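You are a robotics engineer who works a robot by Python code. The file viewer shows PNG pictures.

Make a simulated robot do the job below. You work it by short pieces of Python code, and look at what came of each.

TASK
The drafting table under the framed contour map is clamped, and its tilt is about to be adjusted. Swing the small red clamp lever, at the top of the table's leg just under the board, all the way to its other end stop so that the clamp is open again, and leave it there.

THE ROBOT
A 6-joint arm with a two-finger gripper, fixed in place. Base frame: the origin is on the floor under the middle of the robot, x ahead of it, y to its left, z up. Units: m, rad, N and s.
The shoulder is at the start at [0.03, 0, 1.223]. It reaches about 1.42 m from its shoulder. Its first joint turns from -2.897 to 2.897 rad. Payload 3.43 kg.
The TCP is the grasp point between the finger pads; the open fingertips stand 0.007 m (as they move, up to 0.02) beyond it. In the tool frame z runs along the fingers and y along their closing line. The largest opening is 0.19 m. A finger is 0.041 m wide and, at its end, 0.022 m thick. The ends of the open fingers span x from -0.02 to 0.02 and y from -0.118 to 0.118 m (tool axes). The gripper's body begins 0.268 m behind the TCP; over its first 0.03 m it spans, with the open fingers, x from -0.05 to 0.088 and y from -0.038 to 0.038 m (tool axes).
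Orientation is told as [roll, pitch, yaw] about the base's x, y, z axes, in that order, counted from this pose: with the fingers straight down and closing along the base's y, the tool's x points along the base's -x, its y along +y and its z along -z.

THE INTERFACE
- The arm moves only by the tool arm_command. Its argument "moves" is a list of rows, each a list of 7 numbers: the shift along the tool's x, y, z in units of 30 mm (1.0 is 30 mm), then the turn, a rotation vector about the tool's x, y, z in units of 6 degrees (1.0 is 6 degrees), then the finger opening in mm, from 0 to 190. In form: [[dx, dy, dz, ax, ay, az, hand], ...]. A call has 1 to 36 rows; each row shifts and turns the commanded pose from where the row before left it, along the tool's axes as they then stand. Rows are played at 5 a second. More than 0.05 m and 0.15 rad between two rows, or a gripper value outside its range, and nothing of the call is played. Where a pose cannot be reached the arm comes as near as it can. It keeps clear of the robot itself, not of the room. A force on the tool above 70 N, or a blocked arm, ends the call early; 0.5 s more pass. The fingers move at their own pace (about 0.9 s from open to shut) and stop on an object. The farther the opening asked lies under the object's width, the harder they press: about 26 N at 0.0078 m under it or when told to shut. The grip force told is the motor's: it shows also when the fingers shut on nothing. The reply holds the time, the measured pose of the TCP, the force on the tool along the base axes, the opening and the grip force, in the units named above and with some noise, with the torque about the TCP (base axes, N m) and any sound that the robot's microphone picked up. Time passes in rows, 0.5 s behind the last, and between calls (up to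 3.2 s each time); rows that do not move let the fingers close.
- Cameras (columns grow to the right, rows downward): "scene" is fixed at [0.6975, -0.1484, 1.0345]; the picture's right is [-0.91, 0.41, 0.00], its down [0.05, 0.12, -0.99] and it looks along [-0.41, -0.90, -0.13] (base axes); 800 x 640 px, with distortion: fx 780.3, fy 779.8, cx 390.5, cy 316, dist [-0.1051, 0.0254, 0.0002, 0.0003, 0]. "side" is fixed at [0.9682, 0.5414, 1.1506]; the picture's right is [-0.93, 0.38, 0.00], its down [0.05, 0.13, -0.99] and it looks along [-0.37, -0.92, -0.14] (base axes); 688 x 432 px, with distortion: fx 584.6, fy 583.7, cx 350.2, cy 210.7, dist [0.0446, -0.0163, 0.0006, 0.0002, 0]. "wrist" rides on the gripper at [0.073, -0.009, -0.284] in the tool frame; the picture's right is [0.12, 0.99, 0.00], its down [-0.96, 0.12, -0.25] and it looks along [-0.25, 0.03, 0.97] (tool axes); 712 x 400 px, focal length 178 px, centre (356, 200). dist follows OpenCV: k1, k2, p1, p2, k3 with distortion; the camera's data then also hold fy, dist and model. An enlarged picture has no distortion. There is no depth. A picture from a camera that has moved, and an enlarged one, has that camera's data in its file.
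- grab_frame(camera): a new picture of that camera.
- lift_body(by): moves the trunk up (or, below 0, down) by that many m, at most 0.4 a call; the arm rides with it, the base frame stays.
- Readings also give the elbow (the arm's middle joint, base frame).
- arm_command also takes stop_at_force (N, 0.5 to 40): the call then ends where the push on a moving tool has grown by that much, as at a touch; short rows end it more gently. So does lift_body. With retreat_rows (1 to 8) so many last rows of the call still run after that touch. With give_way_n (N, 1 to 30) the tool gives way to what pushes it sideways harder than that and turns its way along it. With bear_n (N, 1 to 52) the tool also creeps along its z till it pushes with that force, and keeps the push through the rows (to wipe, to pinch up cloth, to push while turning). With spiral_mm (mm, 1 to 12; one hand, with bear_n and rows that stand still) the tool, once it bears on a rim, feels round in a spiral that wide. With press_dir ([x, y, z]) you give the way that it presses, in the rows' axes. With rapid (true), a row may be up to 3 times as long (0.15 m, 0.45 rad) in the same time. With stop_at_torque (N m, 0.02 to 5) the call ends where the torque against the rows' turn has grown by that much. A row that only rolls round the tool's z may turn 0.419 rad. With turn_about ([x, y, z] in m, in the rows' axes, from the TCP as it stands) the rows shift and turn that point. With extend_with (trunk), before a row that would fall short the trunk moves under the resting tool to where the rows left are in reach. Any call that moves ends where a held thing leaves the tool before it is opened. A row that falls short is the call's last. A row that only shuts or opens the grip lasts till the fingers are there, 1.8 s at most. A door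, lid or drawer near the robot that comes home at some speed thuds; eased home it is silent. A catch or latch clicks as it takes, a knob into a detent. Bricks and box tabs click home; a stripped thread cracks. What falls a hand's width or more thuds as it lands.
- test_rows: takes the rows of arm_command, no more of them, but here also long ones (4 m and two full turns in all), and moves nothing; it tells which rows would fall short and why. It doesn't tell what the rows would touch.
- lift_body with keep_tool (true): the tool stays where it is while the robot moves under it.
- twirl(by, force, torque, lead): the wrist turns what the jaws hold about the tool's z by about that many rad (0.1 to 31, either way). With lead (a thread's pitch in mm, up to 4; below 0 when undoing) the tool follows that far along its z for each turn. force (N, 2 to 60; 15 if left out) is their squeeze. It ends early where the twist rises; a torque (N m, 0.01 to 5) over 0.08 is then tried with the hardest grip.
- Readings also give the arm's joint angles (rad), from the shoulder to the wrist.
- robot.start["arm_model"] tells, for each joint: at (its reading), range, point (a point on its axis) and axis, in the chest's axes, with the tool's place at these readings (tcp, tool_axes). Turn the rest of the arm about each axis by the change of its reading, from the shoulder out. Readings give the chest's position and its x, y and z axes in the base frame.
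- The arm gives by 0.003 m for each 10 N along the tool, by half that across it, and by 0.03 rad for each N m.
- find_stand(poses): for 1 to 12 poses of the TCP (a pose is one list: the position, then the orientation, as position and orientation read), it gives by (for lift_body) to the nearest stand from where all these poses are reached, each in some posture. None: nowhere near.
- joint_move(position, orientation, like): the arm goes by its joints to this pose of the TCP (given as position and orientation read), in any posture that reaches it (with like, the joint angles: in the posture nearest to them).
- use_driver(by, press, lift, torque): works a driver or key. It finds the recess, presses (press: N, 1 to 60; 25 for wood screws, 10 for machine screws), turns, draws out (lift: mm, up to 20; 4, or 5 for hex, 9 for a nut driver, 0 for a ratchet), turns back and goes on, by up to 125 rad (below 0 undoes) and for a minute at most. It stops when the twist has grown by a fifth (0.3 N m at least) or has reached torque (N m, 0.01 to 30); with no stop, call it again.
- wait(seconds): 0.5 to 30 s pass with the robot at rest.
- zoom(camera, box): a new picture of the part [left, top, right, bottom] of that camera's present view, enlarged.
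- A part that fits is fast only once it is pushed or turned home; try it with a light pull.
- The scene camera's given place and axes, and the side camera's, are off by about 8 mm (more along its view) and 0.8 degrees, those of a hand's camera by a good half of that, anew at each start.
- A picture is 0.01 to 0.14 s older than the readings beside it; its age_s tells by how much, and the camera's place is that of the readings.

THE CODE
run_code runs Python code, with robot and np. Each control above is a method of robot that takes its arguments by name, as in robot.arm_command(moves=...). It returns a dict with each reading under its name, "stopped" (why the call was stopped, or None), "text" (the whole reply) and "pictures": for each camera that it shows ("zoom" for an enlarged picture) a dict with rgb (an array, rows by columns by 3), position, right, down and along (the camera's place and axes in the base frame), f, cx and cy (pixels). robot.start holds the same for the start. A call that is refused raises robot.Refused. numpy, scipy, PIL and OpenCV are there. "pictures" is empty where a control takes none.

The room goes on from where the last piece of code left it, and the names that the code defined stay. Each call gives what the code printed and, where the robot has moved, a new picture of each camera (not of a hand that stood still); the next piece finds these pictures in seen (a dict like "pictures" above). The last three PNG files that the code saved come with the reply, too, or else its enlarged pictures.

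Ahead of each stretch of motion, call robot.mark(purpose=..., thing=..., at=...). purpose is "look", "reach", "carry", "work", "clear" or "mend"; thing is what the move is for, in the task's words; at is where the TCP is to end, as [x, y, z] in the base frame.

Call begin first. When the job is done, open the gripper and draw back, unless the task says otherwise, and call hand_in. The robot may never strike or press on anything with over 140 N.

Request:
begin()

```text
The code runs in /workdir/runs/start0.
clock: 0.0
position: [0.3227, -0.6183, 1.0888]
orientation: [0.0, 0.001, 0.0]
ft_force: [-0.1, -0.7, 0.8]
ft_torque: [0.0, 0.05, 0.0]
opening: 0.1902
grip_force: 0.0
joint angles: [1.129, 0.476, 0.0, 1.689, 0.0, 0.976, -1.129]
elbow: [0.1573, -0.2726, 1.7068]
trunk travel left (down, up): [-0.2, 0.24]
chest position: [0.0011, -0.0009, 1.2208]
chest axes: [[1.0, -0.0001, -0.0004], [0.0001, 1.0, 0.0001], [0.0004, -0.0001, 1.0]]
at 0 s; pictures: scene, wrist, side
```

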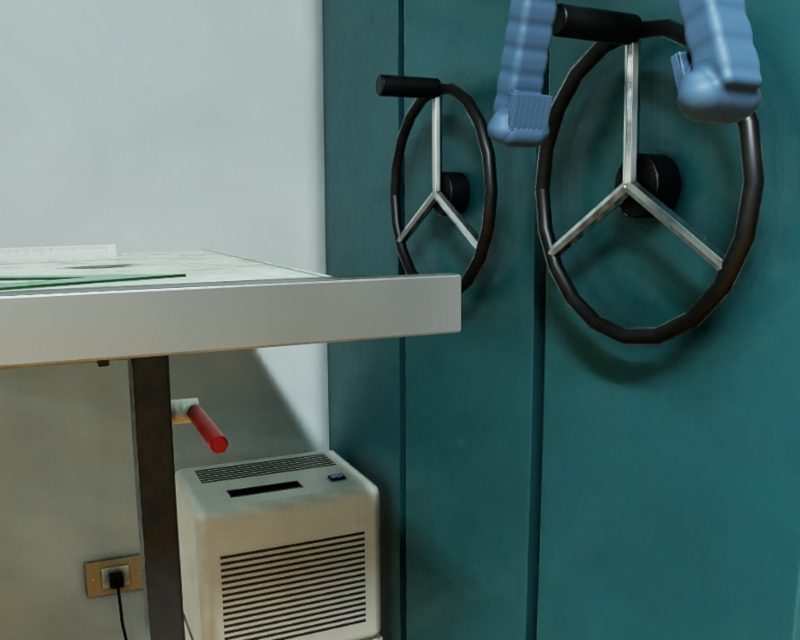

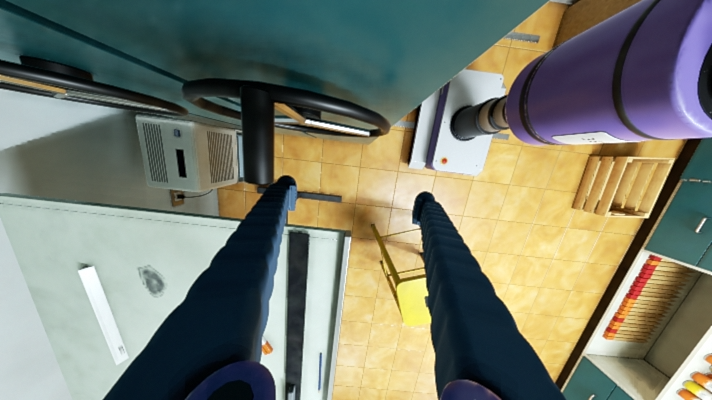

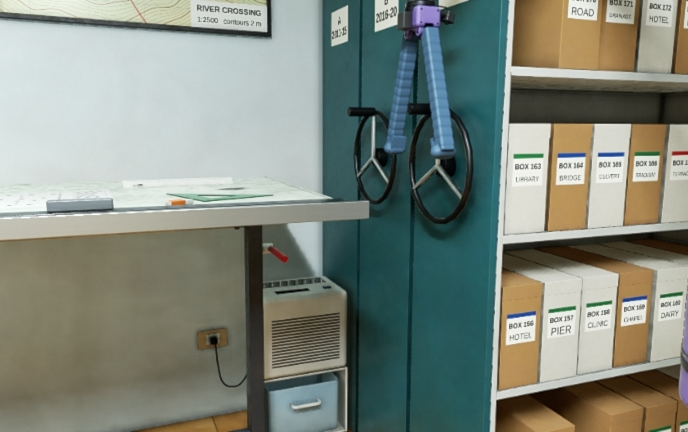

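```python
from PIL import Image
print(robot.start.keys())
print(robot.start["arm_model"])
for k,v in robot.start["pictures"].items():
    print(k,{a:b for a,b in v.items() if a!='rgb'})
z1=robot.zoom(camera="scene",box=[130,360,260,480])
z2=robot.zoom(camera="side",box=[230,215,310,285])
for z in (z1,z2):
    print({a:b for a,b in z["pictures"]["zoom"].items() if a!='rgb'}, z["pictures"]["zoom"]["rgb"].shape)
```

```text
dict_keys(['stopped', 'text', 'clock', 'position', 'orientation', 'ft_force', 'ft_torque', 'opening', 'grip_force', 'joint angles', 'elbow', 'trunk travel left (down, up)', 'chest position', 'chest axes', 'pictures', 'arm_model'])
{'at': [1.12923, 0.47665, 0.0, 1.68896, -0.00017, 0.97599, -1.12923], 'range': [[-2.86234, 2.86234], [-1.46608, 2.05949], [0.0, 0.0], [0.03491, 2.56563], [-2.86234, 2.86234], [-2.00713, 2.00713], [-3.00197, 3.00197]], 'point': [[0.0296, 0.0001, -0.1765], [0.0295, 0.0001, 0.0015], [0.063, -0.0708, 0.1535], [0.1582, -0.2725, 0.4874], [0.2177, -0.3983, 0.4476], [0.3212, -0.6173, 0.2838], [0.3212, -0.6173, 0.2138]], 'axis': [[0.0004, -0.0001, -1.0], [0.9041, 0.4273, 0.0003], [0.0, 0.0, 0.0], [0.9041, 0.4273, 0.0003], [0.3542, -0.7488, -0.5602], [0.9041, 0.4274, 0.0002], [0.0003, -0.0001, -1.0]], 'slides': [False, False, False, False, False, False, False], 'tcp': [0.3213, -0.6173, -0.1312], 'tool_axes': [[-1.0, 0.0, -0.0003], [0.0, 1.0, -0.0001], [0.0003, -0.0001, -1.0]]}
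scene {'position': array([ 0.6975, -0.1484,  1.0345]), 'right': array([-0.9111,  0.4121,  0.    ]), 'down': array([ 0.0532,  0.1176, -0.9916]), 'along': array([-0.4086, -0.9035, -0.1291]), 'f': 780.3, 'cx': 390.5, 'cy': 316.0, 'fy': 779.8, 'dist': array([-0.1051,  0.0254,  0.0002,  0.0003,  0.    ]), 'model': 'radial', 'age_s': 0.117}
wrist {'position': array([ 0.2503, -0.6245,  1.3713]), 'right': array([-1.185e-01,  9.930e-01, -3.000e-04]), 'down': array([0.9621, 0.1149, 0.2474]), 'along': array([ 0.2456,  0.029 , -0.9689]), 'f': 178.2, 'cx': 356.0, 'cy': 200.0, 'age_s': 0.045}
side {'position': array([0.9682, 0.5414, 1.1506]), 'right': array([-0.9263,  0.3767,  0.    ]), 'down': array([ 0.054 ,  0.1327, -0.9897]), 'along': array([-0.3728, -0.9168, -0.1433]), 'f': 584.6, 'cx': 350.2, 'cy': 210.7, 'fy': 583.7, 'dist': array([ 0.0446, -0.0163,  0.0006,  0.0002,  0.    ]), 'model': 'radial', 'age_s': 0.12}
{'position': array([ 0.6975, -0.1484,  1.0345]), 'right': array([-0.9111,  0.4121,  0.    ]), 'down': array([ 0.0532,  0.1176, -0.9916]), 'along': array([-0.4086, -0.9035, -0.1291]), 'f': 4070.6, 'cx': 1432.3, 'cy': -230.5, 'age_s': 0.117} (640, 800, 3)
{'position': array([0.9682, 0.5414, 1.1506]), 'right': array([-0.9263,  0.3767,  0.    ]), 'down': array([ 0.054 ,  0.1327, -0.9897]), 'along': array([-0.3728, -0.9168, -0.1433]), 'f': 3615.3, 'cx': 839.2, 'cy': -26.8, 'age_s': 0.12} (433, 688, 3)
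at 0 s; pictures: 002_zoom.png, 003_zoom.png
```

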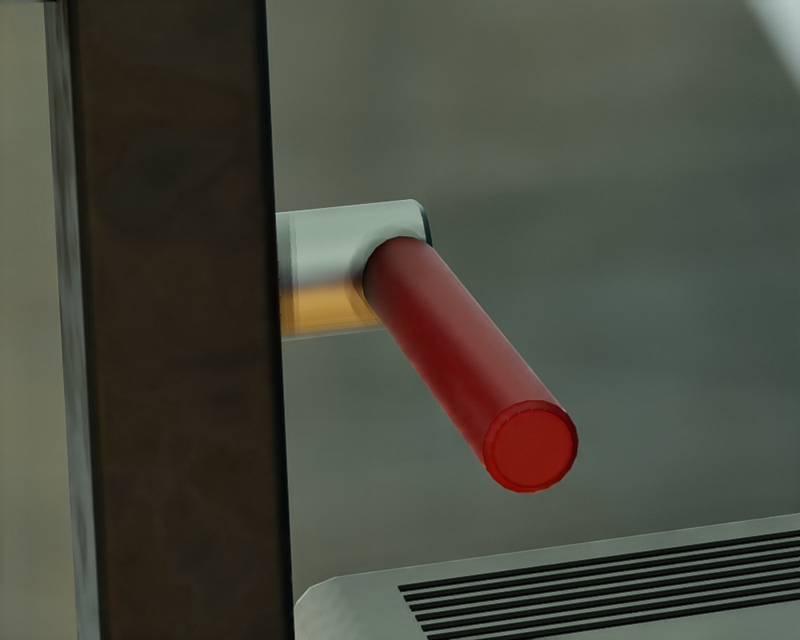

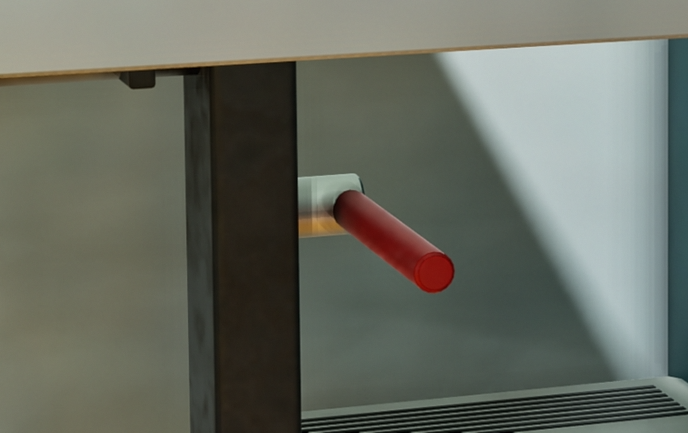

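```python
import cv2
def ray(c,u,v):
    if 'dist' in c:
        K=np.array([[c['f'],0,c['cx']],[0,c.get('fy',c['f']),c['cy']],[0,0,1]])
        x,y=cv2.undistortPoints(np.array([[[u,v]]],float),K,np.array(c['dist']))[0,0]
    else:
        x=(u-c['cx'])/c['f'];y=(v-c['cy'])/c['f']
    d=np.array(c['along'])+x*np.array(c['right'])+y*np.array(c['down'])
    return np.array(c['position']),d/np.linalg.norm(d)
def proj(c,p):
    q=np.array(p)-c['position']; X=np.array([q@c['right'],q@c['down'],q@c['along']])
    if 'dist' in c:
        K=np.array([[c['f'],0,c['cx']],[0,c.get('fy',c['f']),c['cy']],[0,0,1]])
        return cv2.projectPoints(X[None],np.zeros(3),np.zeros(3),K,np.array(c['dist']))[0][0,0]
    return np.array([c['cx']+c['f']*X[0]/X[2],c['cy']+c['f']*X[1]/X[2]])
def tri(*rs):
    A=np.zeros((3,3));b=np.zeros(3)
    for o,d in rs:
        M=np.eye(3)-np.outer(d,d);A+=M;b+=M@o
    p=np.linalg.solve(A,b)
    return p,[round(float(np.linalg.norm(np.cross(p-o,d))),4) for o,d in rs],[round(float((p-o)@d),3) for o,d in rs]
Z1=z1['pictures']['zoom'];Z2=z2['pictures']['zoom']
P0=robot.start['pictures'];S=P0['scene'];D=P0['side'];W=P0['wrist']
np.set_printoptions(precision=4,suppress=True)
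print('tip',tri(ray(Z1,531,447),ray(Z2,435,272)))
print('root',tri(ray(Z1,398,275),ray(Z2,351,208)))
print('corner top',tri(ray(S,461,275),ray(D,369,201)),tri(ray(S,461,275),ray(D,369,201),ray(W,349,232)))
print('corner bot',tri(ray(S,461,331),ray(D,369,218)))
print('wheel handle',tri(ray(S,556,19),ray(D,409,109)),tri(ray(S,556,19),ray(D,409,109),ray(W,258,183)))
for c in (S,D,W):
    for s in (-1,1):
        print(proj(c,[0.3227,-0.6183+s*0.107,1.082]))
for n in P0: Image.fromarray(P0[n]['rgb']).resize((P0[n]['rgb'].shape[1]*2,P0[n]['rgb'].shape[0]*2),Image.LANCZOS).save(f'{n}2.png')
```

```text
tip (array([ 0.5178, -1.0551,  0.7663]), [0.0065, 0.0065], [0.962, 1.703])
root (array([ 0.5109, -1.2469,  0.7596]), [0.0042, 0.0042], [1.148, 1.887])
corner top (array([ 0.5204, -0.463 ,  1.0084]), [0.0018, 0.0018], [0.362, 1.109]) (array([ 0.435 , -0.6232,  0.9881]), [0.0072, 0.0138, 0.0091], [0.544, 1.291, 0.425])
corner bot (array([ 0.5299, -0.4436,  0.9823]), [0.0015, 0.0015], [0.343, 1.091])
wheel handle (array([ 0.3357, -0.6514,  1.1864]), [0.0044, 0.0044], [0.638, 1.351]) (array([ 0.293 , -0.7172,  1.1964]), [0.0099, 0.012, 0.004], [0.716, 1.429, 0.202])
[510.8404 159.662 ]
[699.1526 139.7328]
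[400.2398 154.8313]
[447.1951 159.4207]
[290.4419 191.8503]
[417.4455 206.5575]
at 0 s; pictures: scene2.png, wrist2.png, side2.png
```

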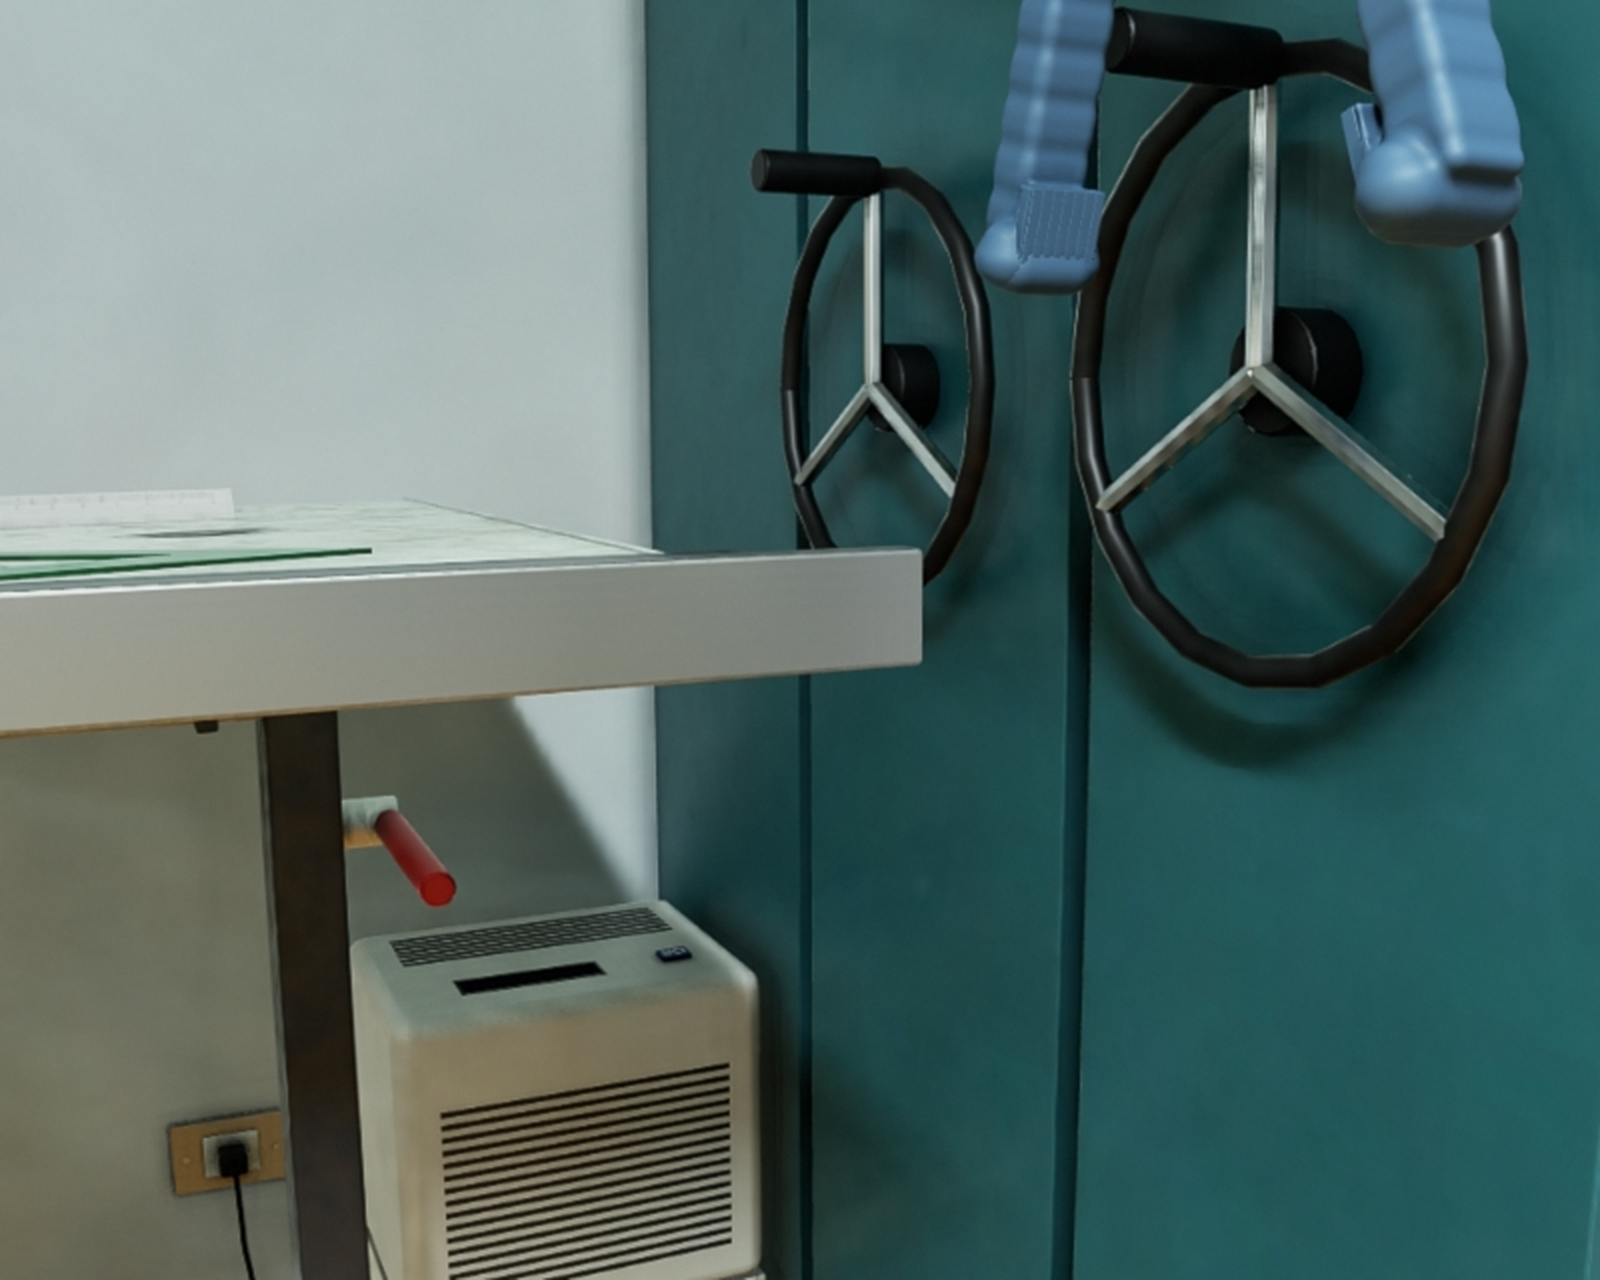

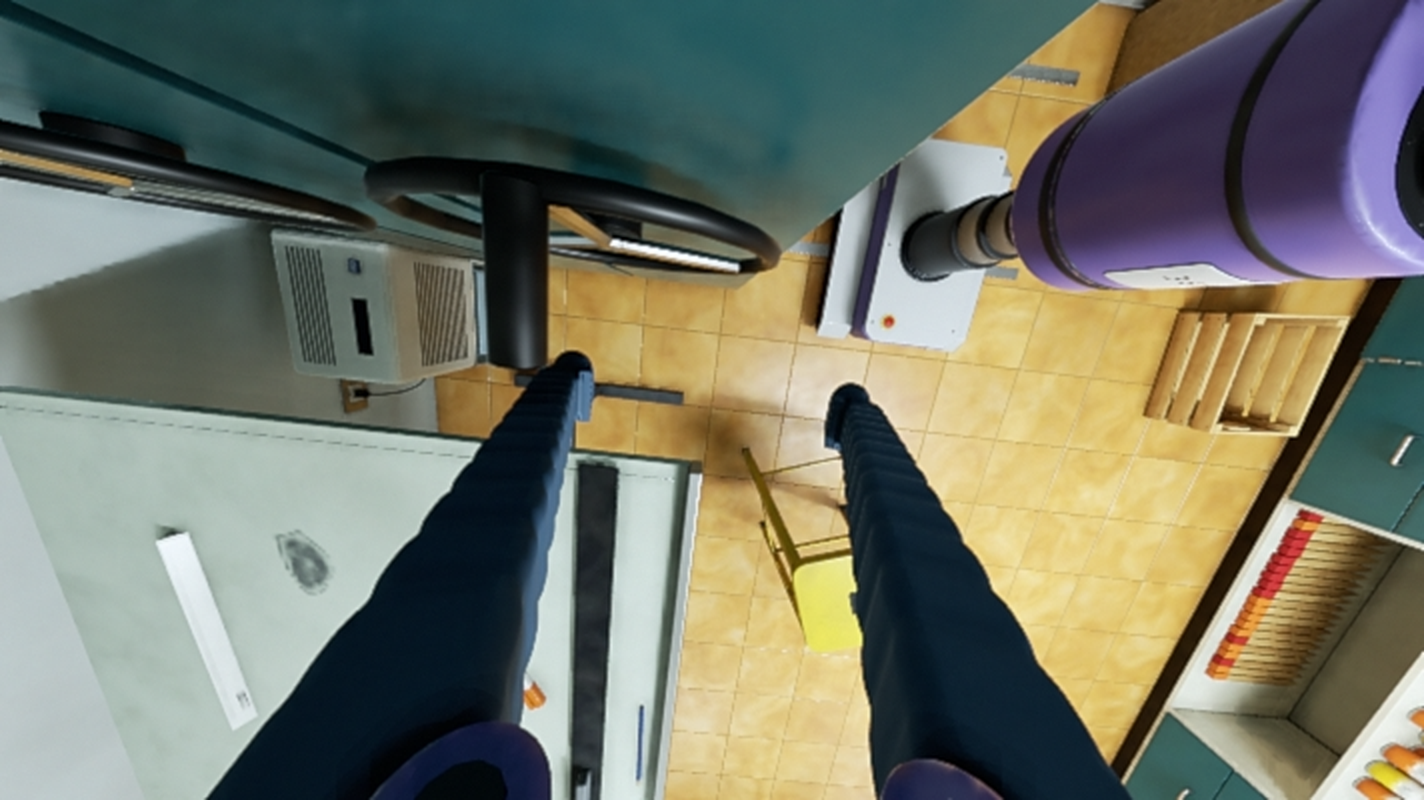

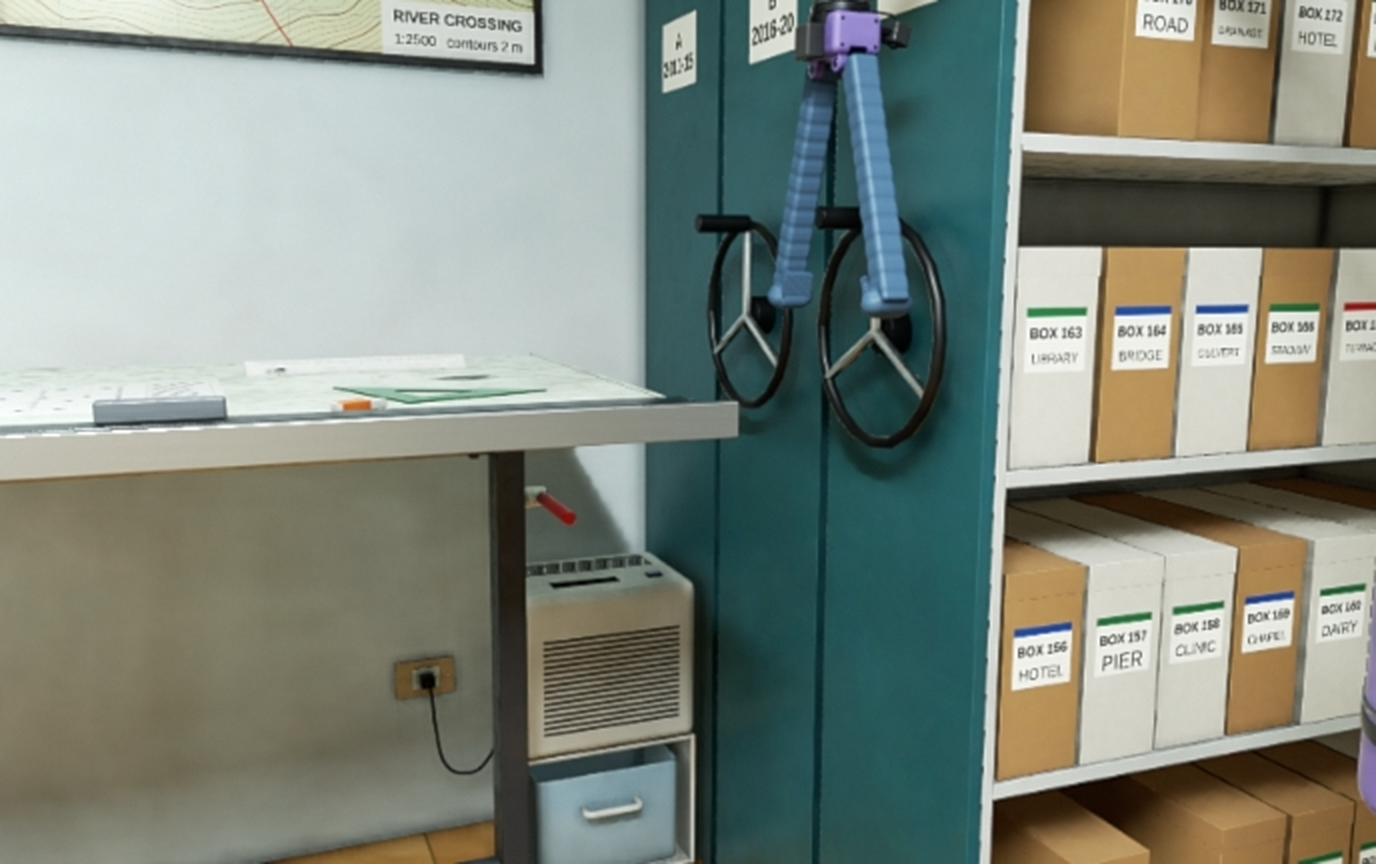

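```python
ZZ={}
def zm(name,cam,box):
    r=robot.zoom(camera=cam,box=box);ZZ[name]=r['pictures']['zoom'];ZZ[name]['cam']=cam
    print(name,ZZ[name]['rgb'].shape)
zm('s_deh','scene',[160,430,400,622])
zm('d_deh','side',[190,260,380,380])
zm('w_deh','wrist',[110,100,290,220])
```

```text
s_deh (640, 800, 3)
d_deh (433, 688, 3)
w_deh (400, 712, 3)
at 0 s; pictures: 004_zoom.png, 005_zoom.png, 006_zoom.png
```

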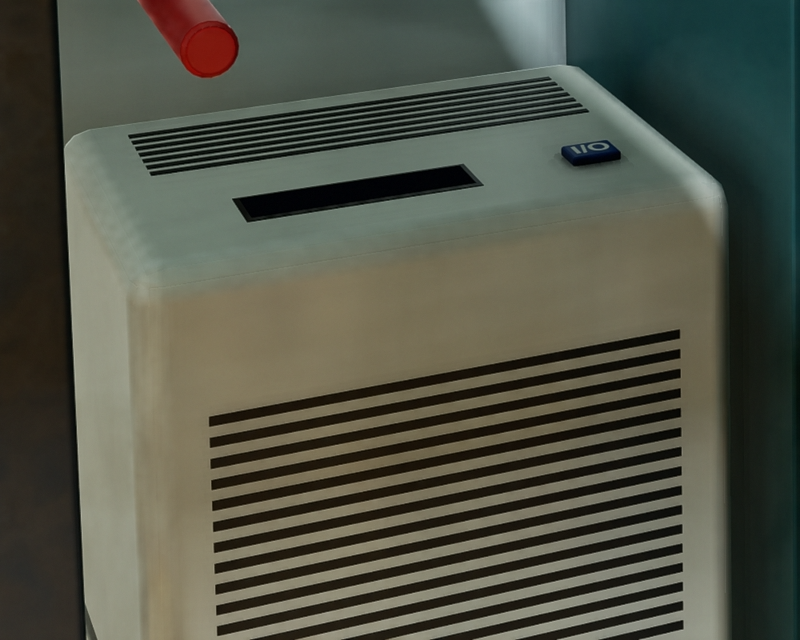

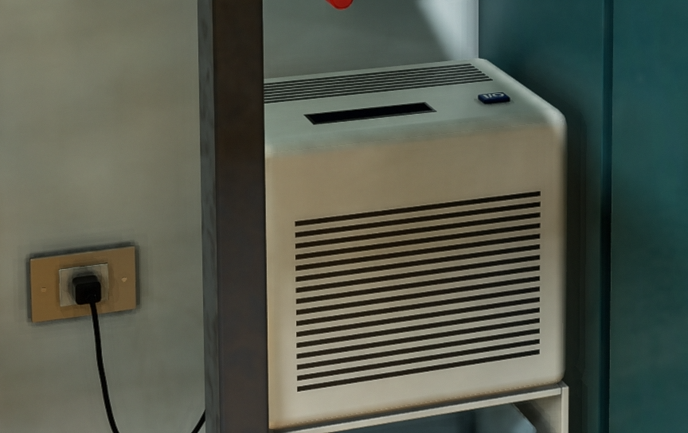

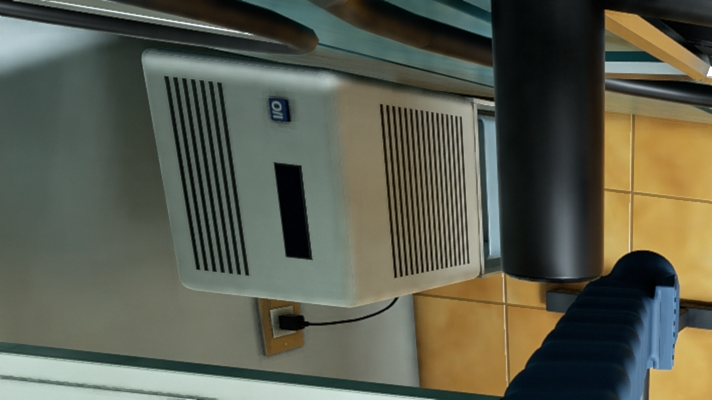

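```python
zm('s_wh','scene',[360,0,800,352])
zm('d_wh','side',[290,90,510,230])
zm('w_wh','wrist',[220,90,460,250])
```

```text
s_wh (640, 800, 3)
d_wh (433, 688, 3)
w_wh (400, 712, 3)
at 0 s; pictures: 007_zoom.png, 008_zoom.png, 009_zoom.png
```

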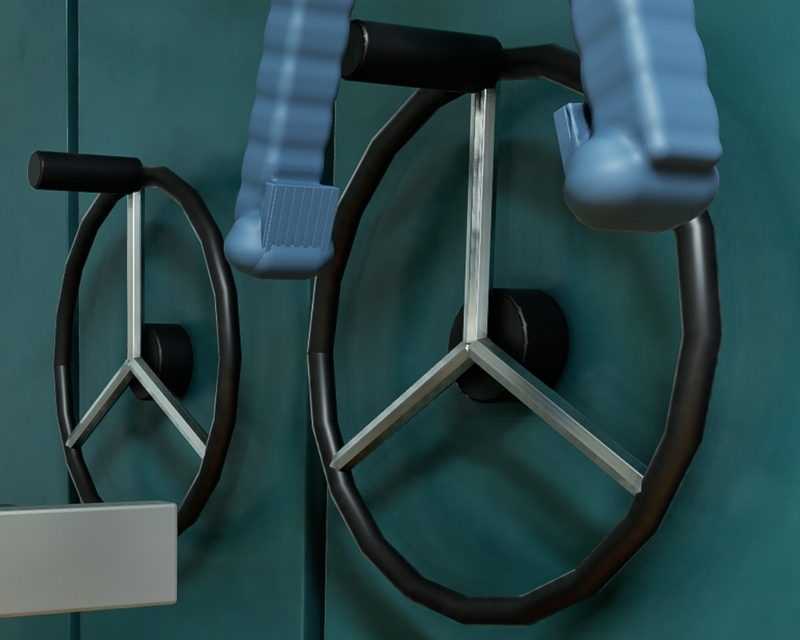

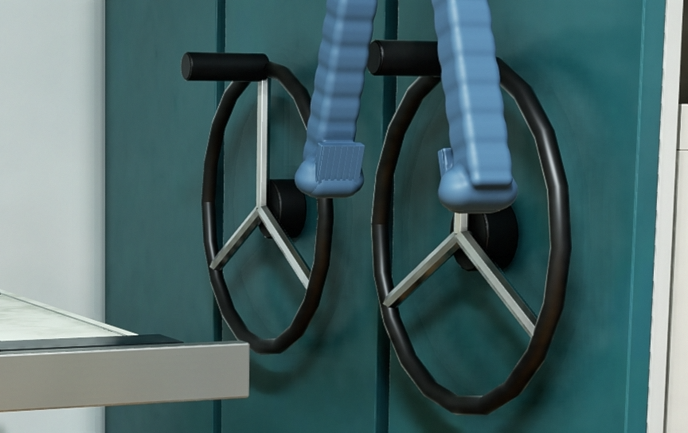

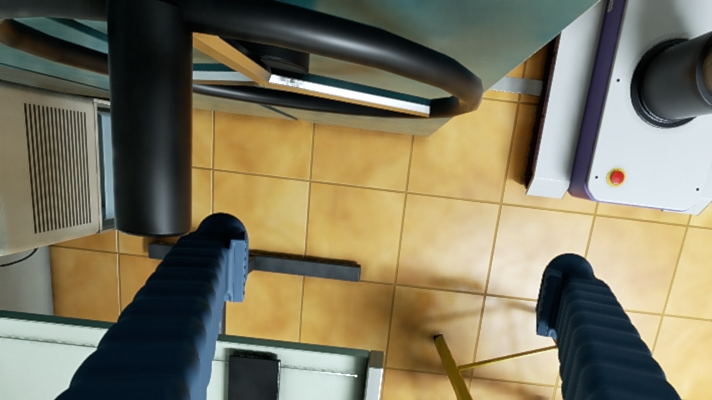

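```python
zm('s_tb','scene',[0,170,340,400])
zm('d_tb','side',[110,130,380,270])
zm('w_tb','wrist',[0,180,380,400])
```

```text
s_tb (640, 800, 3)
d_tb (433, 688, 3)
w_tb (400, 712, 3)
at 0 s; pictures: 010_zoom.png, 011_zoom.png, 012_zoom.png
```

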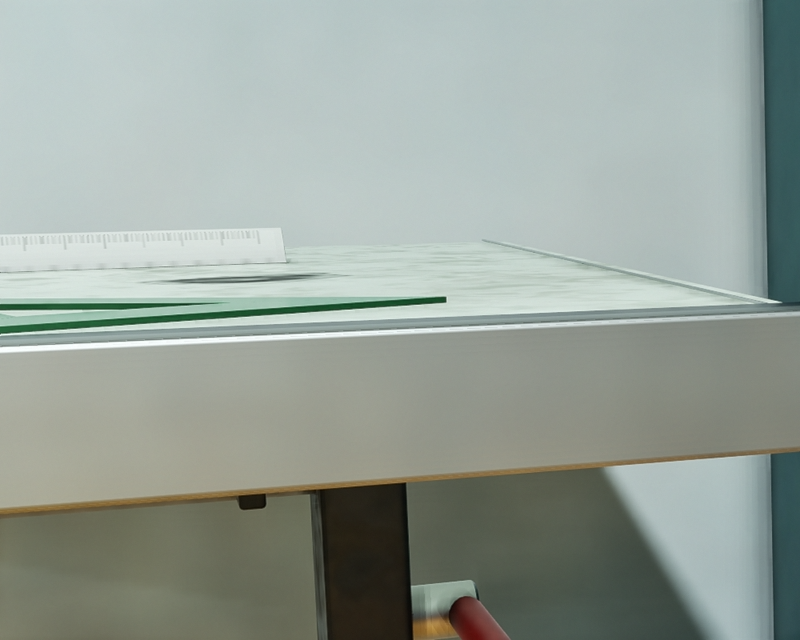

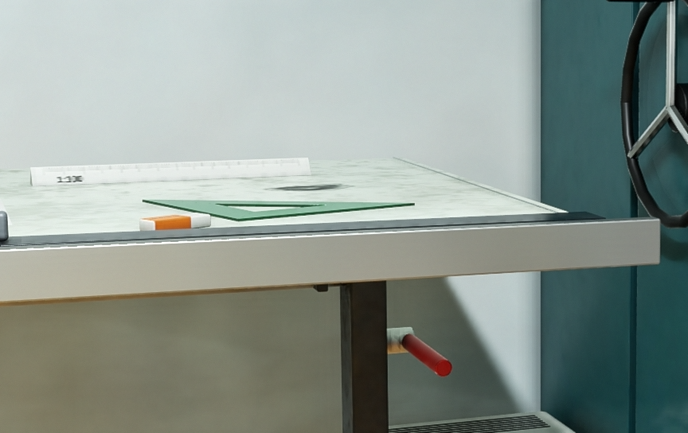

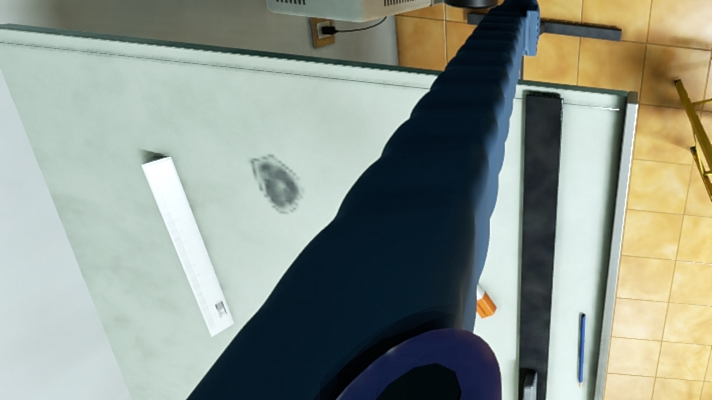

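```python
from scipy.optimize import least_squares
from scipy.spatial.transform import Rotation as Rot
ZZ['s_lev']=dict(Z1,cam='scene');ZZ['d_lev']=dict(Z2,cam='side')
obs={
'dFL':[('s_deh',248,222),('d_deh',313,124),('w_deh',312,260)],
'dFR':[('s_deh',483,184),('d_deh',437,111),('w_deh',302,166)],
'dBL':[('s_deh',232,198),('d_deh',304,114),('w_deh',286,256)],
'dBR':[('s_deh',464,164),('d_deh',424,102),('w_deh',274,162)],
'btn':[('s_deh',591,148),('d_deh',494,96),('w_deh',278,109)],
'gTL':[('s_deh',209,417),('d_deh',295,222),('w_deh',394,277)],
'gTR':[('s_deh',680,330),('d_deh',541,191),('w_deh',379,104)],
'gBL':[('d_deh',297,392),('w_deh',469,263)],
'gBR':[('d_deh',540,354),('w_deh',461,116)],
'tBR':[('s_deh',549,77),('d_deh',469,63),('w_deh',164,76)],
'tFR':[('s_deh',589,111),('d_deh',493,80),('w_deh',222,82)],
'tBL':[('s_deh',128,135),('w_deh',196,269)],
'tFL':[('s_deh',151,175),('w_deh',249,275)],
'hubB':[('s_wh',468,347),('d_wh',457,234),('w_wh',268,84)],
'hanB':[('s_wh',352,50),('d_wh',374,58),('w_wh',153,232)],
'hubA':[('s_wh',130,360),('d_wh',258,208)],
'hanA':[('s_wh',35,170),('d_wh',187,66)],
'corT':[('s_wh',177,504),('d_wh',249,343),('w_wh',383,352)],
'corB':[('s_wh',177,603),('d_wh',249,397)],
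'ruRT':[('s_tb',281,228),('d_tb',309,158),('w_tb',141,166)],
'ruRB':[('s_tb',286,262),('d_tb',311,175),('w_tb',171,157)],
'ruLB':[('d_tb',31,185),('w_tb',234,323)],
'tri':[('s_tb',446,297),('d_tb',415,204)],
'bBR':[('s_tb',483,240),('d_tb',394,157)],
'padL':[('s_wh',265,181),('d_wh',317,143),('w_wh',244,302)],
'padR':[('s_wh',339,188),('d_wh',365,145),('w_wh',245,240)],
'tip':[('s_lev',531,447),('d_lev',435,272)],
'root':[('s_lev',398,275),('d_lev',351,208)],
'hubtop':[('s_lev',415,199),('d_lev',357,174)],
}
def adj(c,d):
    R=Rot.from_rotvec(d[3:6]).as_matrix()
    e=dict(c);e['position']=np.array(c['position'])+d[:3]
    for k in('right','down','along'):e[k]=R@np.array(c[k])
    return e
cams=['scene','side','wrist']
names=list(obs)
X0=np.array([tri(*[ray(ZZ[n],u,v) for n,u,v in obs[k]])[0] for k in names])
def res(x):
    dc={c:x[6*i:6*i+6] for i,c in enumerate(cams)};X=x[18:].reshape(-1,3);r=[]
    C={n:adj(z,dc[z['cam']]) for n,z in ZZ.items()}
    for k,p in zip(names,X):
        for n,u,v in obs[k]: r+=list((proj(C[n],p)-[u,v])/1.2)
    for c in cams:
        s=0.55 if c=='wrist' else 1
        r+=list(dc[c][:3]/(0.007*s))+list(dc[c][3:]/(0.010*s))
    P=dict(zip(names,X))
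    r+=[(P['gTL'][2]-P['gTR'][2])/.001,(P['gBL'][2]-P['gBR'][2])/.001,(P['dFL'][2]-P['dFR'][2])/.001,(P['tBL'][2]-P['tBR'][2])/.001,(P['hubA'][2]-P['hubB'][2])/.002]
    r+=list((P['gTL']-P['gBL'])[:2]/.001)+list((P['gTR']-P['gBR'])[:2]/.001)
    r+=[(P['padL'][2]-P['padR'][2])/.001,((P['padL'][0]+P['padR'][0])/2-0.3227)/.002]
    return np.array(r)
sol=least_squares(res,np.r_[np.zeros(18),X0.ravel()],loss='soft_l1')
print(sol.cost);print(sol.x[:18].reshape(3,6))
cov=np.linalg.inv(sol.jac.T@sol.jac);sd=np.sqrt(np.diag(cov))[18:].reshape(-1,3)
PT=dict(zip(names,sol.x[18:].reshape(-1,3)))
DC={c:sol.x[6*i:6*i+6] for i,c in enumerate(cams)}
for k,s in zip(names,sd):print(k,PT[k],s,[np.round(proj(adj(ZZ[n],DC[ZZ[n]['cam']]),PT[k])-[u,v],1).tolist() for n,u,v in obs[k]])
```

```text
31.076961491798812
[[-0.003  -0.006  -0.0036  0.0031 -0.0087  0.007 ]
 [-0.0027  0.0041  0.0027  0.0055  0.0054 -0.0062]
 [-0.0003  0.0003  0.0002 -0.0001 -0.0041 -0.0042]]
dFL [ 0.443  -1.3734  0.5655] [0.0044 0.0108 0.008 ] [[-0.5, -0.9], [0.7, 0.2], [0.7, -0.3]]
dFR [ 0.3189 -1.372   0.5661] [0.0046 0.0108 0.008 ] [[0.1, 0.5], [-0.4, 0.0], [-0.2, -0.4]]
dBL [ 0.4431 -1.4093  0.5657] [0.0045 0.0113 0.0081] [[0.3, -0.0], [-0.1, 0.3], [-0.3, 0.7]]
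dBR [ 0.3185 -1.4081  0.5655] [0.0047 0.0113 0.0081] [[-0.5, -0.0], [1.4, 0.1], [-0.0, -0.0]]
btn [ 0.2519 -1.39    0.5701] [0.0048 0.0112 0.0081] [[0.1, 0.3], [0.2, -0.3], [-0.3, 0.4]]
gTL [ 0.4748 -1.3276  0.4867] [0.0044 0.0106 0.0084] [[-0.1, -0.1], [-0.0, -0.2], [0.6, 0.3]]
gTR [ 0.2265 -1.3266  0.4869] [0.005  0.0107 0.0085] [[-0.2, -0.2], [-0.6, 0.4], [0.6, -1.4]]
gBL [ 0.475  -1.3275  0.3181] [0.0046 0.0107 0.0097] [[-0.1, -0.3], [0.1, -0.8]]
gBR [ 0.2266 -1.3266  0.3183] [0.0051 0.0108 0.0097] [[-0.4, 0.2], [0.2, -0.8]]
tBR [ 0.2275 -1.5314  0.5656] [0.0055 0.0132 0.0086] [[-0.5, -0.0], [0.9, 0.6], [-0.1, -0.2]]
tFR [ 0.2275 -1.4599  0.5662] [0.0052 0.0122 0.0084] [[0.3, 0.3], [-0.0, -0.2], [-0.4, 0.7]]
tBL [ 0.4749 -1.5336  0.5654] [0.0049 0.0131 0.0086] [[0.1, -0.2], [0.1, 0.5]]
tFL [ 0.475  -1.4634  0.5651] [0.0047 0.0121 0.0083] [[0.1, 0.1], [-0.1, 0.3]]
hubB [ 0.2118 -0.7153  1.0518] [0.0023 0.0043 0.0041] [[0.8, -0.8], [-0.4, 1.4], [-0.6, 0.4]]
hanB [ 0.2887 -0.7188  1.1919] [0.0022 0.0041 0.0038] [[-4.7, -0.2], [-0.5, -1.3], [1.0, -2.5]]
hubA [ 0.2134 -1.0945  1.0531] [0.0086 0.0173 0.0046] [[0.0, 0.2], [-0.0, 0.1]]
hanA [ 0.2884 -1.1012  1.1914] [0.0054 0.0122 0.0047] [[0.3, 0.0], [-0.4, -0.0]]
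corT [ 0.4376 -0.6162  0.9866] [0.0024 0.0045 0.004 ] [[0.1, 0.1], [1.1, 0.3], [-1.0, 12.7]]
corB [ 0.4404 -0.6109  0.9487] [0.0071 0.0135 0.0048] [[-0.0, -0.1], [0.0, 0.3]]
ruRT [ 0.6094 -1.2796  0.9876] [0.004  0.0086 0.0053] [[0.2, -0.1], [-1.1, -0.4], [0.2, -0.6]]
ruRB [ 0.6087 -1.2673  0.9678] [0.0039 0.0085 0.0053] [[0.1, 0.1], [-0.2, -0.3], [0.0, 0.0]]
ruLB [ 0.9262 -1.2427  0.9682] [0.0054 0.0087 0.0056] [[0.2, 0.5], [-0.1, 0.6]]
tri [ 0.5721 -0.9207  0.9706] [0.0037 0.0142 0.0047] [[-0.1, 0.2], [0.2, -0.5]]
bBR [ 0.4606 -1.4449  0.9696] [0.0064 0.0254 0.0058] [[0.1, -0.2], [-0.2, 0.4]]
padL [ 0.3435 -0.7033  1.1254] [0.0019 0.0041 0.0038] [[0.9, 0.6], [0.6, 0.6], [-0.9, 6.0]]
padR [ 0.3029 -0.7034  1.1247] [0.0019 0.0041 0.0038] [[-0.3, -0.2], [-0.3, -0.6], [0.3, -0.6]]
tip [ 0.552  -0.8912  0.8052] [0.0035 0.0102 0.0056] [[-0.1, -0.1], [0.2, 0.3]]
root [ 0.5536 -1.0222  0.8067] [0.0036 0.0105 0.0057] [[0.1, 0.1], [-0.1, -0.2]]
hubtop [ 0.547  -1.036   0.8196] [0.0036 0.011  0.0057] [[0.1, 0.3], [-0.3, -0.9]]
at 0 s; pictures: none, as the robot has not moved
```

```python
zm('w_st','wrist',[340,200,500,340])
zm('w_sh','wrist',[330,0,600,190])
zm('d_low','side',[200,180,600,432])
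Sa,Da,Wa=adj(S,DC['scene']),adj(D,DC['side']),adj(W,DC['wrist'])
def hit(c,u,v,ax,val):
    o,d=ray(c,u,v);return o+d*(val-o[ax])/d[ax]
print('stool foot',hit(Wa,372,224,2,0))
for z in (0.45,0.6,0.75): print(z,hit(Wa,397,283,2,z),hit(Wa,404,325,2,z),hit(Wa,425,277,2,z))
print('shelf corner edge',tri(ray(Wa,548,0),ray(Da,503,200)),tri(ray(Wa,548,0),ray(Da,511,20)))
print('shelf foot',hit(Wa,370,144,2,0.0),hit(Wa,370,144,2,0.1))
print('table foot',hit(Wa,342,196,2,0.04),hit(Wa,342,203,2,0.04),hit(Wa,258,187,2,0.04),hit(Wa,258,193,2,0.04))
A1=adj(Z1,DC['scene']);A2=adj(Z2,DC['side'])
for nm,a,b in (('leg FR',(274,200),(298,170)),('leg FL',(80,200),(212,170)),('leg BL',(53,200),(187,170))):
    o1,d1=ray(A1,*a);o2,d2=ray(A2,*b)
    t=np.linalg.solve(np.c_[d1[:2],-d2[:2]],(o2-o1)[:2]);print(nm,o1+d1*t[0])
```

```text
w_st (400, 712, 3)
w_sh (400, 712, 3)
d_low (433, 688, 3)
stool foot [ 0.7917 -0.4303  0.    ]
0.45 [ 0.9769 -0.2906  0.45  ] [ 1.2897 -0.1898  0.45  ] [ 0.9156 -0.1305  0.45  ]
0.6 [ 0.8586 -0.3449  0.6   ] [ 1.1205 -0.2605  0.6   ] [ 0.8073 -0.2109  0.6   ]
0.75 [ 0.7402 -0.3992  0.75  ] [ 0.9513 -0.3312  0.75  ] [ 0.699  -0.2912  0.75  ]
shelf corner edge (array([ 0.1181, -0.4645,  1.0589]), [0.0923, 0.0923], [0.364, 1.319]) (array([ 0.1766, -0.5476,  1.3391]), [0.0479, 0.0479], [0.1, 1.36])
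shelf foot [ 0.1695 -0.531   0.    ] [ 0.1754 -0.5378  0.1   ]
table foot [ 0.5743 -0.6962  0.04  ] [ 0.6298 -0.6909  0.04  ] [ 0.5774 -1.3354  0.04  ] [ 0.6244 -1.3365  0.04  ]
leg FR [ 0.5797 -1.0144  0.8276]
leg FL [ 0.6181 -1.0164  0.8313]
leg BL [ 0.6197 -1.0609  0.8216]
at 0 s; pictures: 013_zoom.png, 014_zoom.png, 015_zoom.png
```

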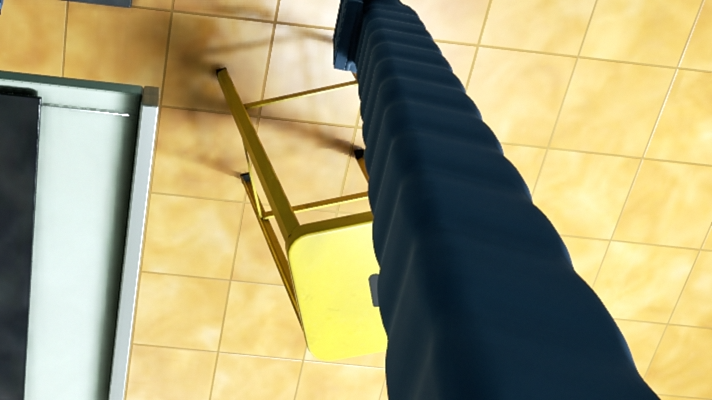

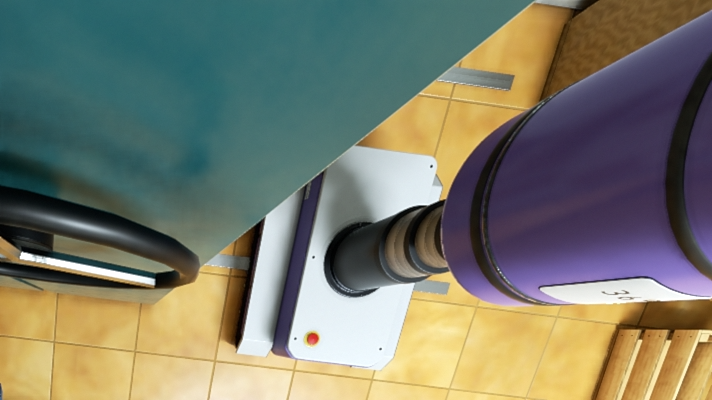

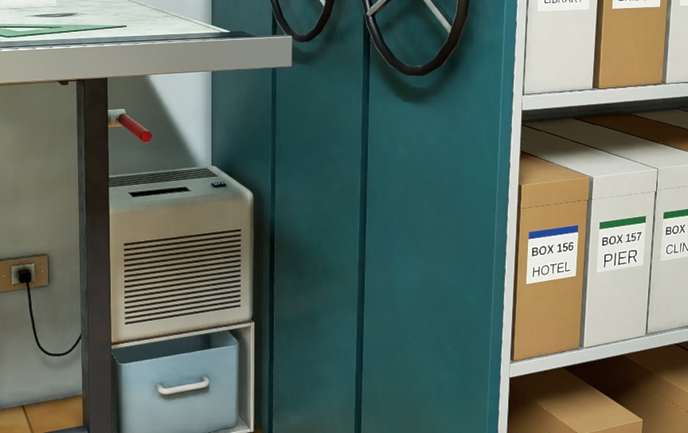

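```python
AM=robot.start['arm_model'];CH=np.array(robot.start['chest position']);CA=np.array(robot.start['chest axes']).T
q0=np.array(AM['at']);AP=np.array(AM['point']);AX=np.array(AM['axis']);RG=np.array(AM['range'])
def fk(q,ch=None):
    ch=CH if ch is None else ch
    R=np.eye(3);t=np.zeros(3);pts=[]
    for i in range(7):
        pts.append(R@AP[i]+t)
        if i==2: continue
        Ri=Rot.from_rotvec(AX[i]/np.linalg.norm(AX[i])*(q[i]-q0[i])).as_matrix()
        t=R@(AP[i]-Ri@AP[i])+t;R=R@Ri
    p=R@np.array(AM['tcp'])+t;Rt=R@np.array(AM['tool_axes']).T
    return ch+CA@p,CA@Rt,ch+np.array(pts)@CA.T
R0=np.diag([-1.,1,-1])
def rpy2R(o): return Rot.from_euler('xyz',o).as_matrix()@R0
def R2rpy(R): return Rot.from_matrix(R@R0.T).as_euler('xyz')
idx=[0,1,3,4,5,6]
def ik(p,R,qi,ch=None):
    def f(x):
        q=np.zeros(7);q[idx]=x;pp,RR,_=fk(q,ch)
        return np.r_[pp-p,0.3*Rot.from_matrix(RR@R.T).as_rotvec()]
    s=least_squares(f,np.array(qi)[idx]);q=np.zeros(7);q[idx]=s.x;return q,s.cost
def toolR(a,pitch=0):
    a=np.radians(a);b=np.radians(pitch)
    z=np.array([np.sin(a)*np.cos(b),-np.cos(a)*np.cos(b),-np.sin(b)]);x=np.array([-np.cos(a),-np.sin(a),0]);return np.c_[x,np.cross(z,x),z]
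def dbox(P,lo,hi):
    return np.linalg.norm(np.maximum(np.maximum(np.array(lo)-P,P-np.array(hi)),0),axis=-1)
def obst(P):
    d={}
    d['board']=dbox(P,[0.437,-1.46,0.94],[1.7,-0.608,0.99])
    d['leg']=dbox(P,[0.579,-1.062,0],[0.62,-1.014,0.95])
    d['shelf']=dbox(P,[-2,-1.7,0],[0.178,-0.525,2.2])
    rr=np.hypot(P[:,1]+0.715,P[:,2]-1.052)
    d['wheel']=np.hypot(np.maximum(rr-0.152,0),np.maximum(P[:,0]-0.222,0))
    d['handle']=dbox(P,[0.2,-0.733,1.177],[0.29,-0.703,1.207])
    d['stool']=dbox(P,[0.78,-0.45,0],[1.25,0.05,0.72])
    d['dehum']=dbox(P,[0.18,-1.56,0],[0.52,-1.32,0.58])
    return d
def seg(a,b,n=12): return a+np.linspace(0,1,n)[:,None]*(b-a)
def body(q,op,ch=None):
    p,R,J=fk(q,ch);T=lambda v:p+R@np.array(v)
    B={'upper':(seg(J[1],J[3]),.075),'fore':(np.r_[seg(J[3],J[4]),seg(J[4],J[5])],.065),'wrist':(seg(J[5],T([0,0,-.28])),.055),
       'cam':(seg(T([.075,-.03,-.29]),T([.075,.03,-.29]),3),.03),
       'fing':(np.r_[seg(T([0,.018,-.268]),T([0,op/2+.011,0])),seg(T([0,-.018,-.268]),T([0,-op/2-.011,0]))],.022)}
    return B
def clear(qs,ops,ch=None):
    best={}
    for i,(q,op) in enumerate(zip(qs,ops)):
        for b,(P,r) in body(q,op,ch).items():
            for o,d in obst(P).items():
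                v=d.min()-r
                if (b,o) not in best or v<best[b,o][0]: best[b,o]=(round(float(v),3),i)
    return sorted(best.items(),key=lambda kv:kv[1][0])[:6]
print(fk(q0)[0],clear([q0],[.19]))
piv=np.array([0.553,-1.037,0.806])
for a in (15,20,27):
    R=toolR(a);qs=[]
    q=np.array([1.0,1.0,0,2.0,0,-1.4,-1.5])
    for th in np.radians(np.arange(0,121,15)):
        p=piv+0.12*np.array([0,np.cos(th),-np.sin(th)])+0.021*np.array([0,np.sin(th),np.cos(th)])+[0,0,.012]-R[:,2]*.008
        q,c=ik(p,R,q);qs.append(q)
    print(a,qs[0],qs[6],qs[-1]);print(clear(qs[:7],[0]*7));print(clear(qs,[0]*9))
```

```text
[ 0.3223 -0.6182  1.0894] [(('fing', 'handle'), (0.012, 0)), (('fore', 'shelf'), (0.026, 0)), (('cam', 'shelf'), (0.039, 0)), (('fing', 'wheel'), (0.078, 0)), (('wrist', 'shelf'), (0.089, 0)), (('fing', 'shelf'), (0.122, 0))]
15 [ 0.8877  1.4204  0.      1.6298  0.4227 -1.4875 -1.6082] [ 0.9729  1.7208  0.      1.1033  0.3522 -1.2717 -1.6787] [ 1.0179  1.7698  0.      0.8967  0.3248 -1.1173 -1.7173]
[(('fing', 'leg'), (0.007, 6)), (('fore', 'board'), (0.008, 6)), (('wrist', 'board'), (0.046, 0)), (('cam', 'board'), (0.049, 0)), (('fing', 'board'), (0.061, 0)), (('upper', 'wheel'), (0.086, 6))]
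[(('fore', 'board'), (-0.001, 8)), (('fing', 'leg'), (0.006, 7)), (('wrist', 'board'), (0.046, 0)), (('cam', 'board'), (0.049, 0)), (('upper', 'wheel'), (0.061, 8)), (('fing', 'board'), (0.061, 0))]
20 [ 0.9412  1.4164  0.      1.6633  0.2809 -1.5113 -1.588 ] [ 1.0218  1.7124  0.      1.1391  0.2083 -1.2867 -1.63  ] [ 1.0639  1.7583  0.      0.9356  0.1746 -1.1291 -1.6461]
[(('fing', 'leg'), (0.007, 6)), (('fore', 'board'), (0.016, 6)), (('wrist', 'board'), (0.046, 0)), (('upper', 'wheel'), (0.06, 6)), (('cam', 'board'), (0.061, 0)), (('fing', 'board'), (0.061, 0))]
[(('fing', 'leg'), (0.007, 7)), (('fore', 'board'), (0.016, 6)), (('upper', 'wheel'), (0.036, 8)), (('fore', 'wheel'), (0.041, 8)), (('wrist', 'board'), (0.046, 0)), (('upper', 'shelf'), (0.052, 8))]
27 [ 1.021   1.4139  0.      1.6871  0.0785 -1.5304 -1.574 ] [ 1.093   1.7082  0.      1.158   0.0067 -1.2954 -1.5726] [ 1.1303  1.7539  0.      0.9506 -0.0341 -1.134  -1.5564]
[(('fing', 'leg'), (0.008, 6)), (('upper', 'wheel'), (0.022, 6)), (('fore', 'wheel'), (0.024, 6)), (('upper', 'shelf'), (0.038, 6)), (('fore', 'board'), (0.038, 4)), (('wrist', 'board'), (0.047, 0))]
[(('upper', 'wheel'), (0.002, 8)), (('fore', 'wheel'), (0.002, 8)), (('fing', 'leg'), (0.008, 7)), (('upper', 'shelf'), (0.016, 8)), (('fore', 'shelf'), (0.026, 8)), (('fore', 'board'), (0.038, 4))]
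at 0 s; pictures: none, as the robot has not moved
```

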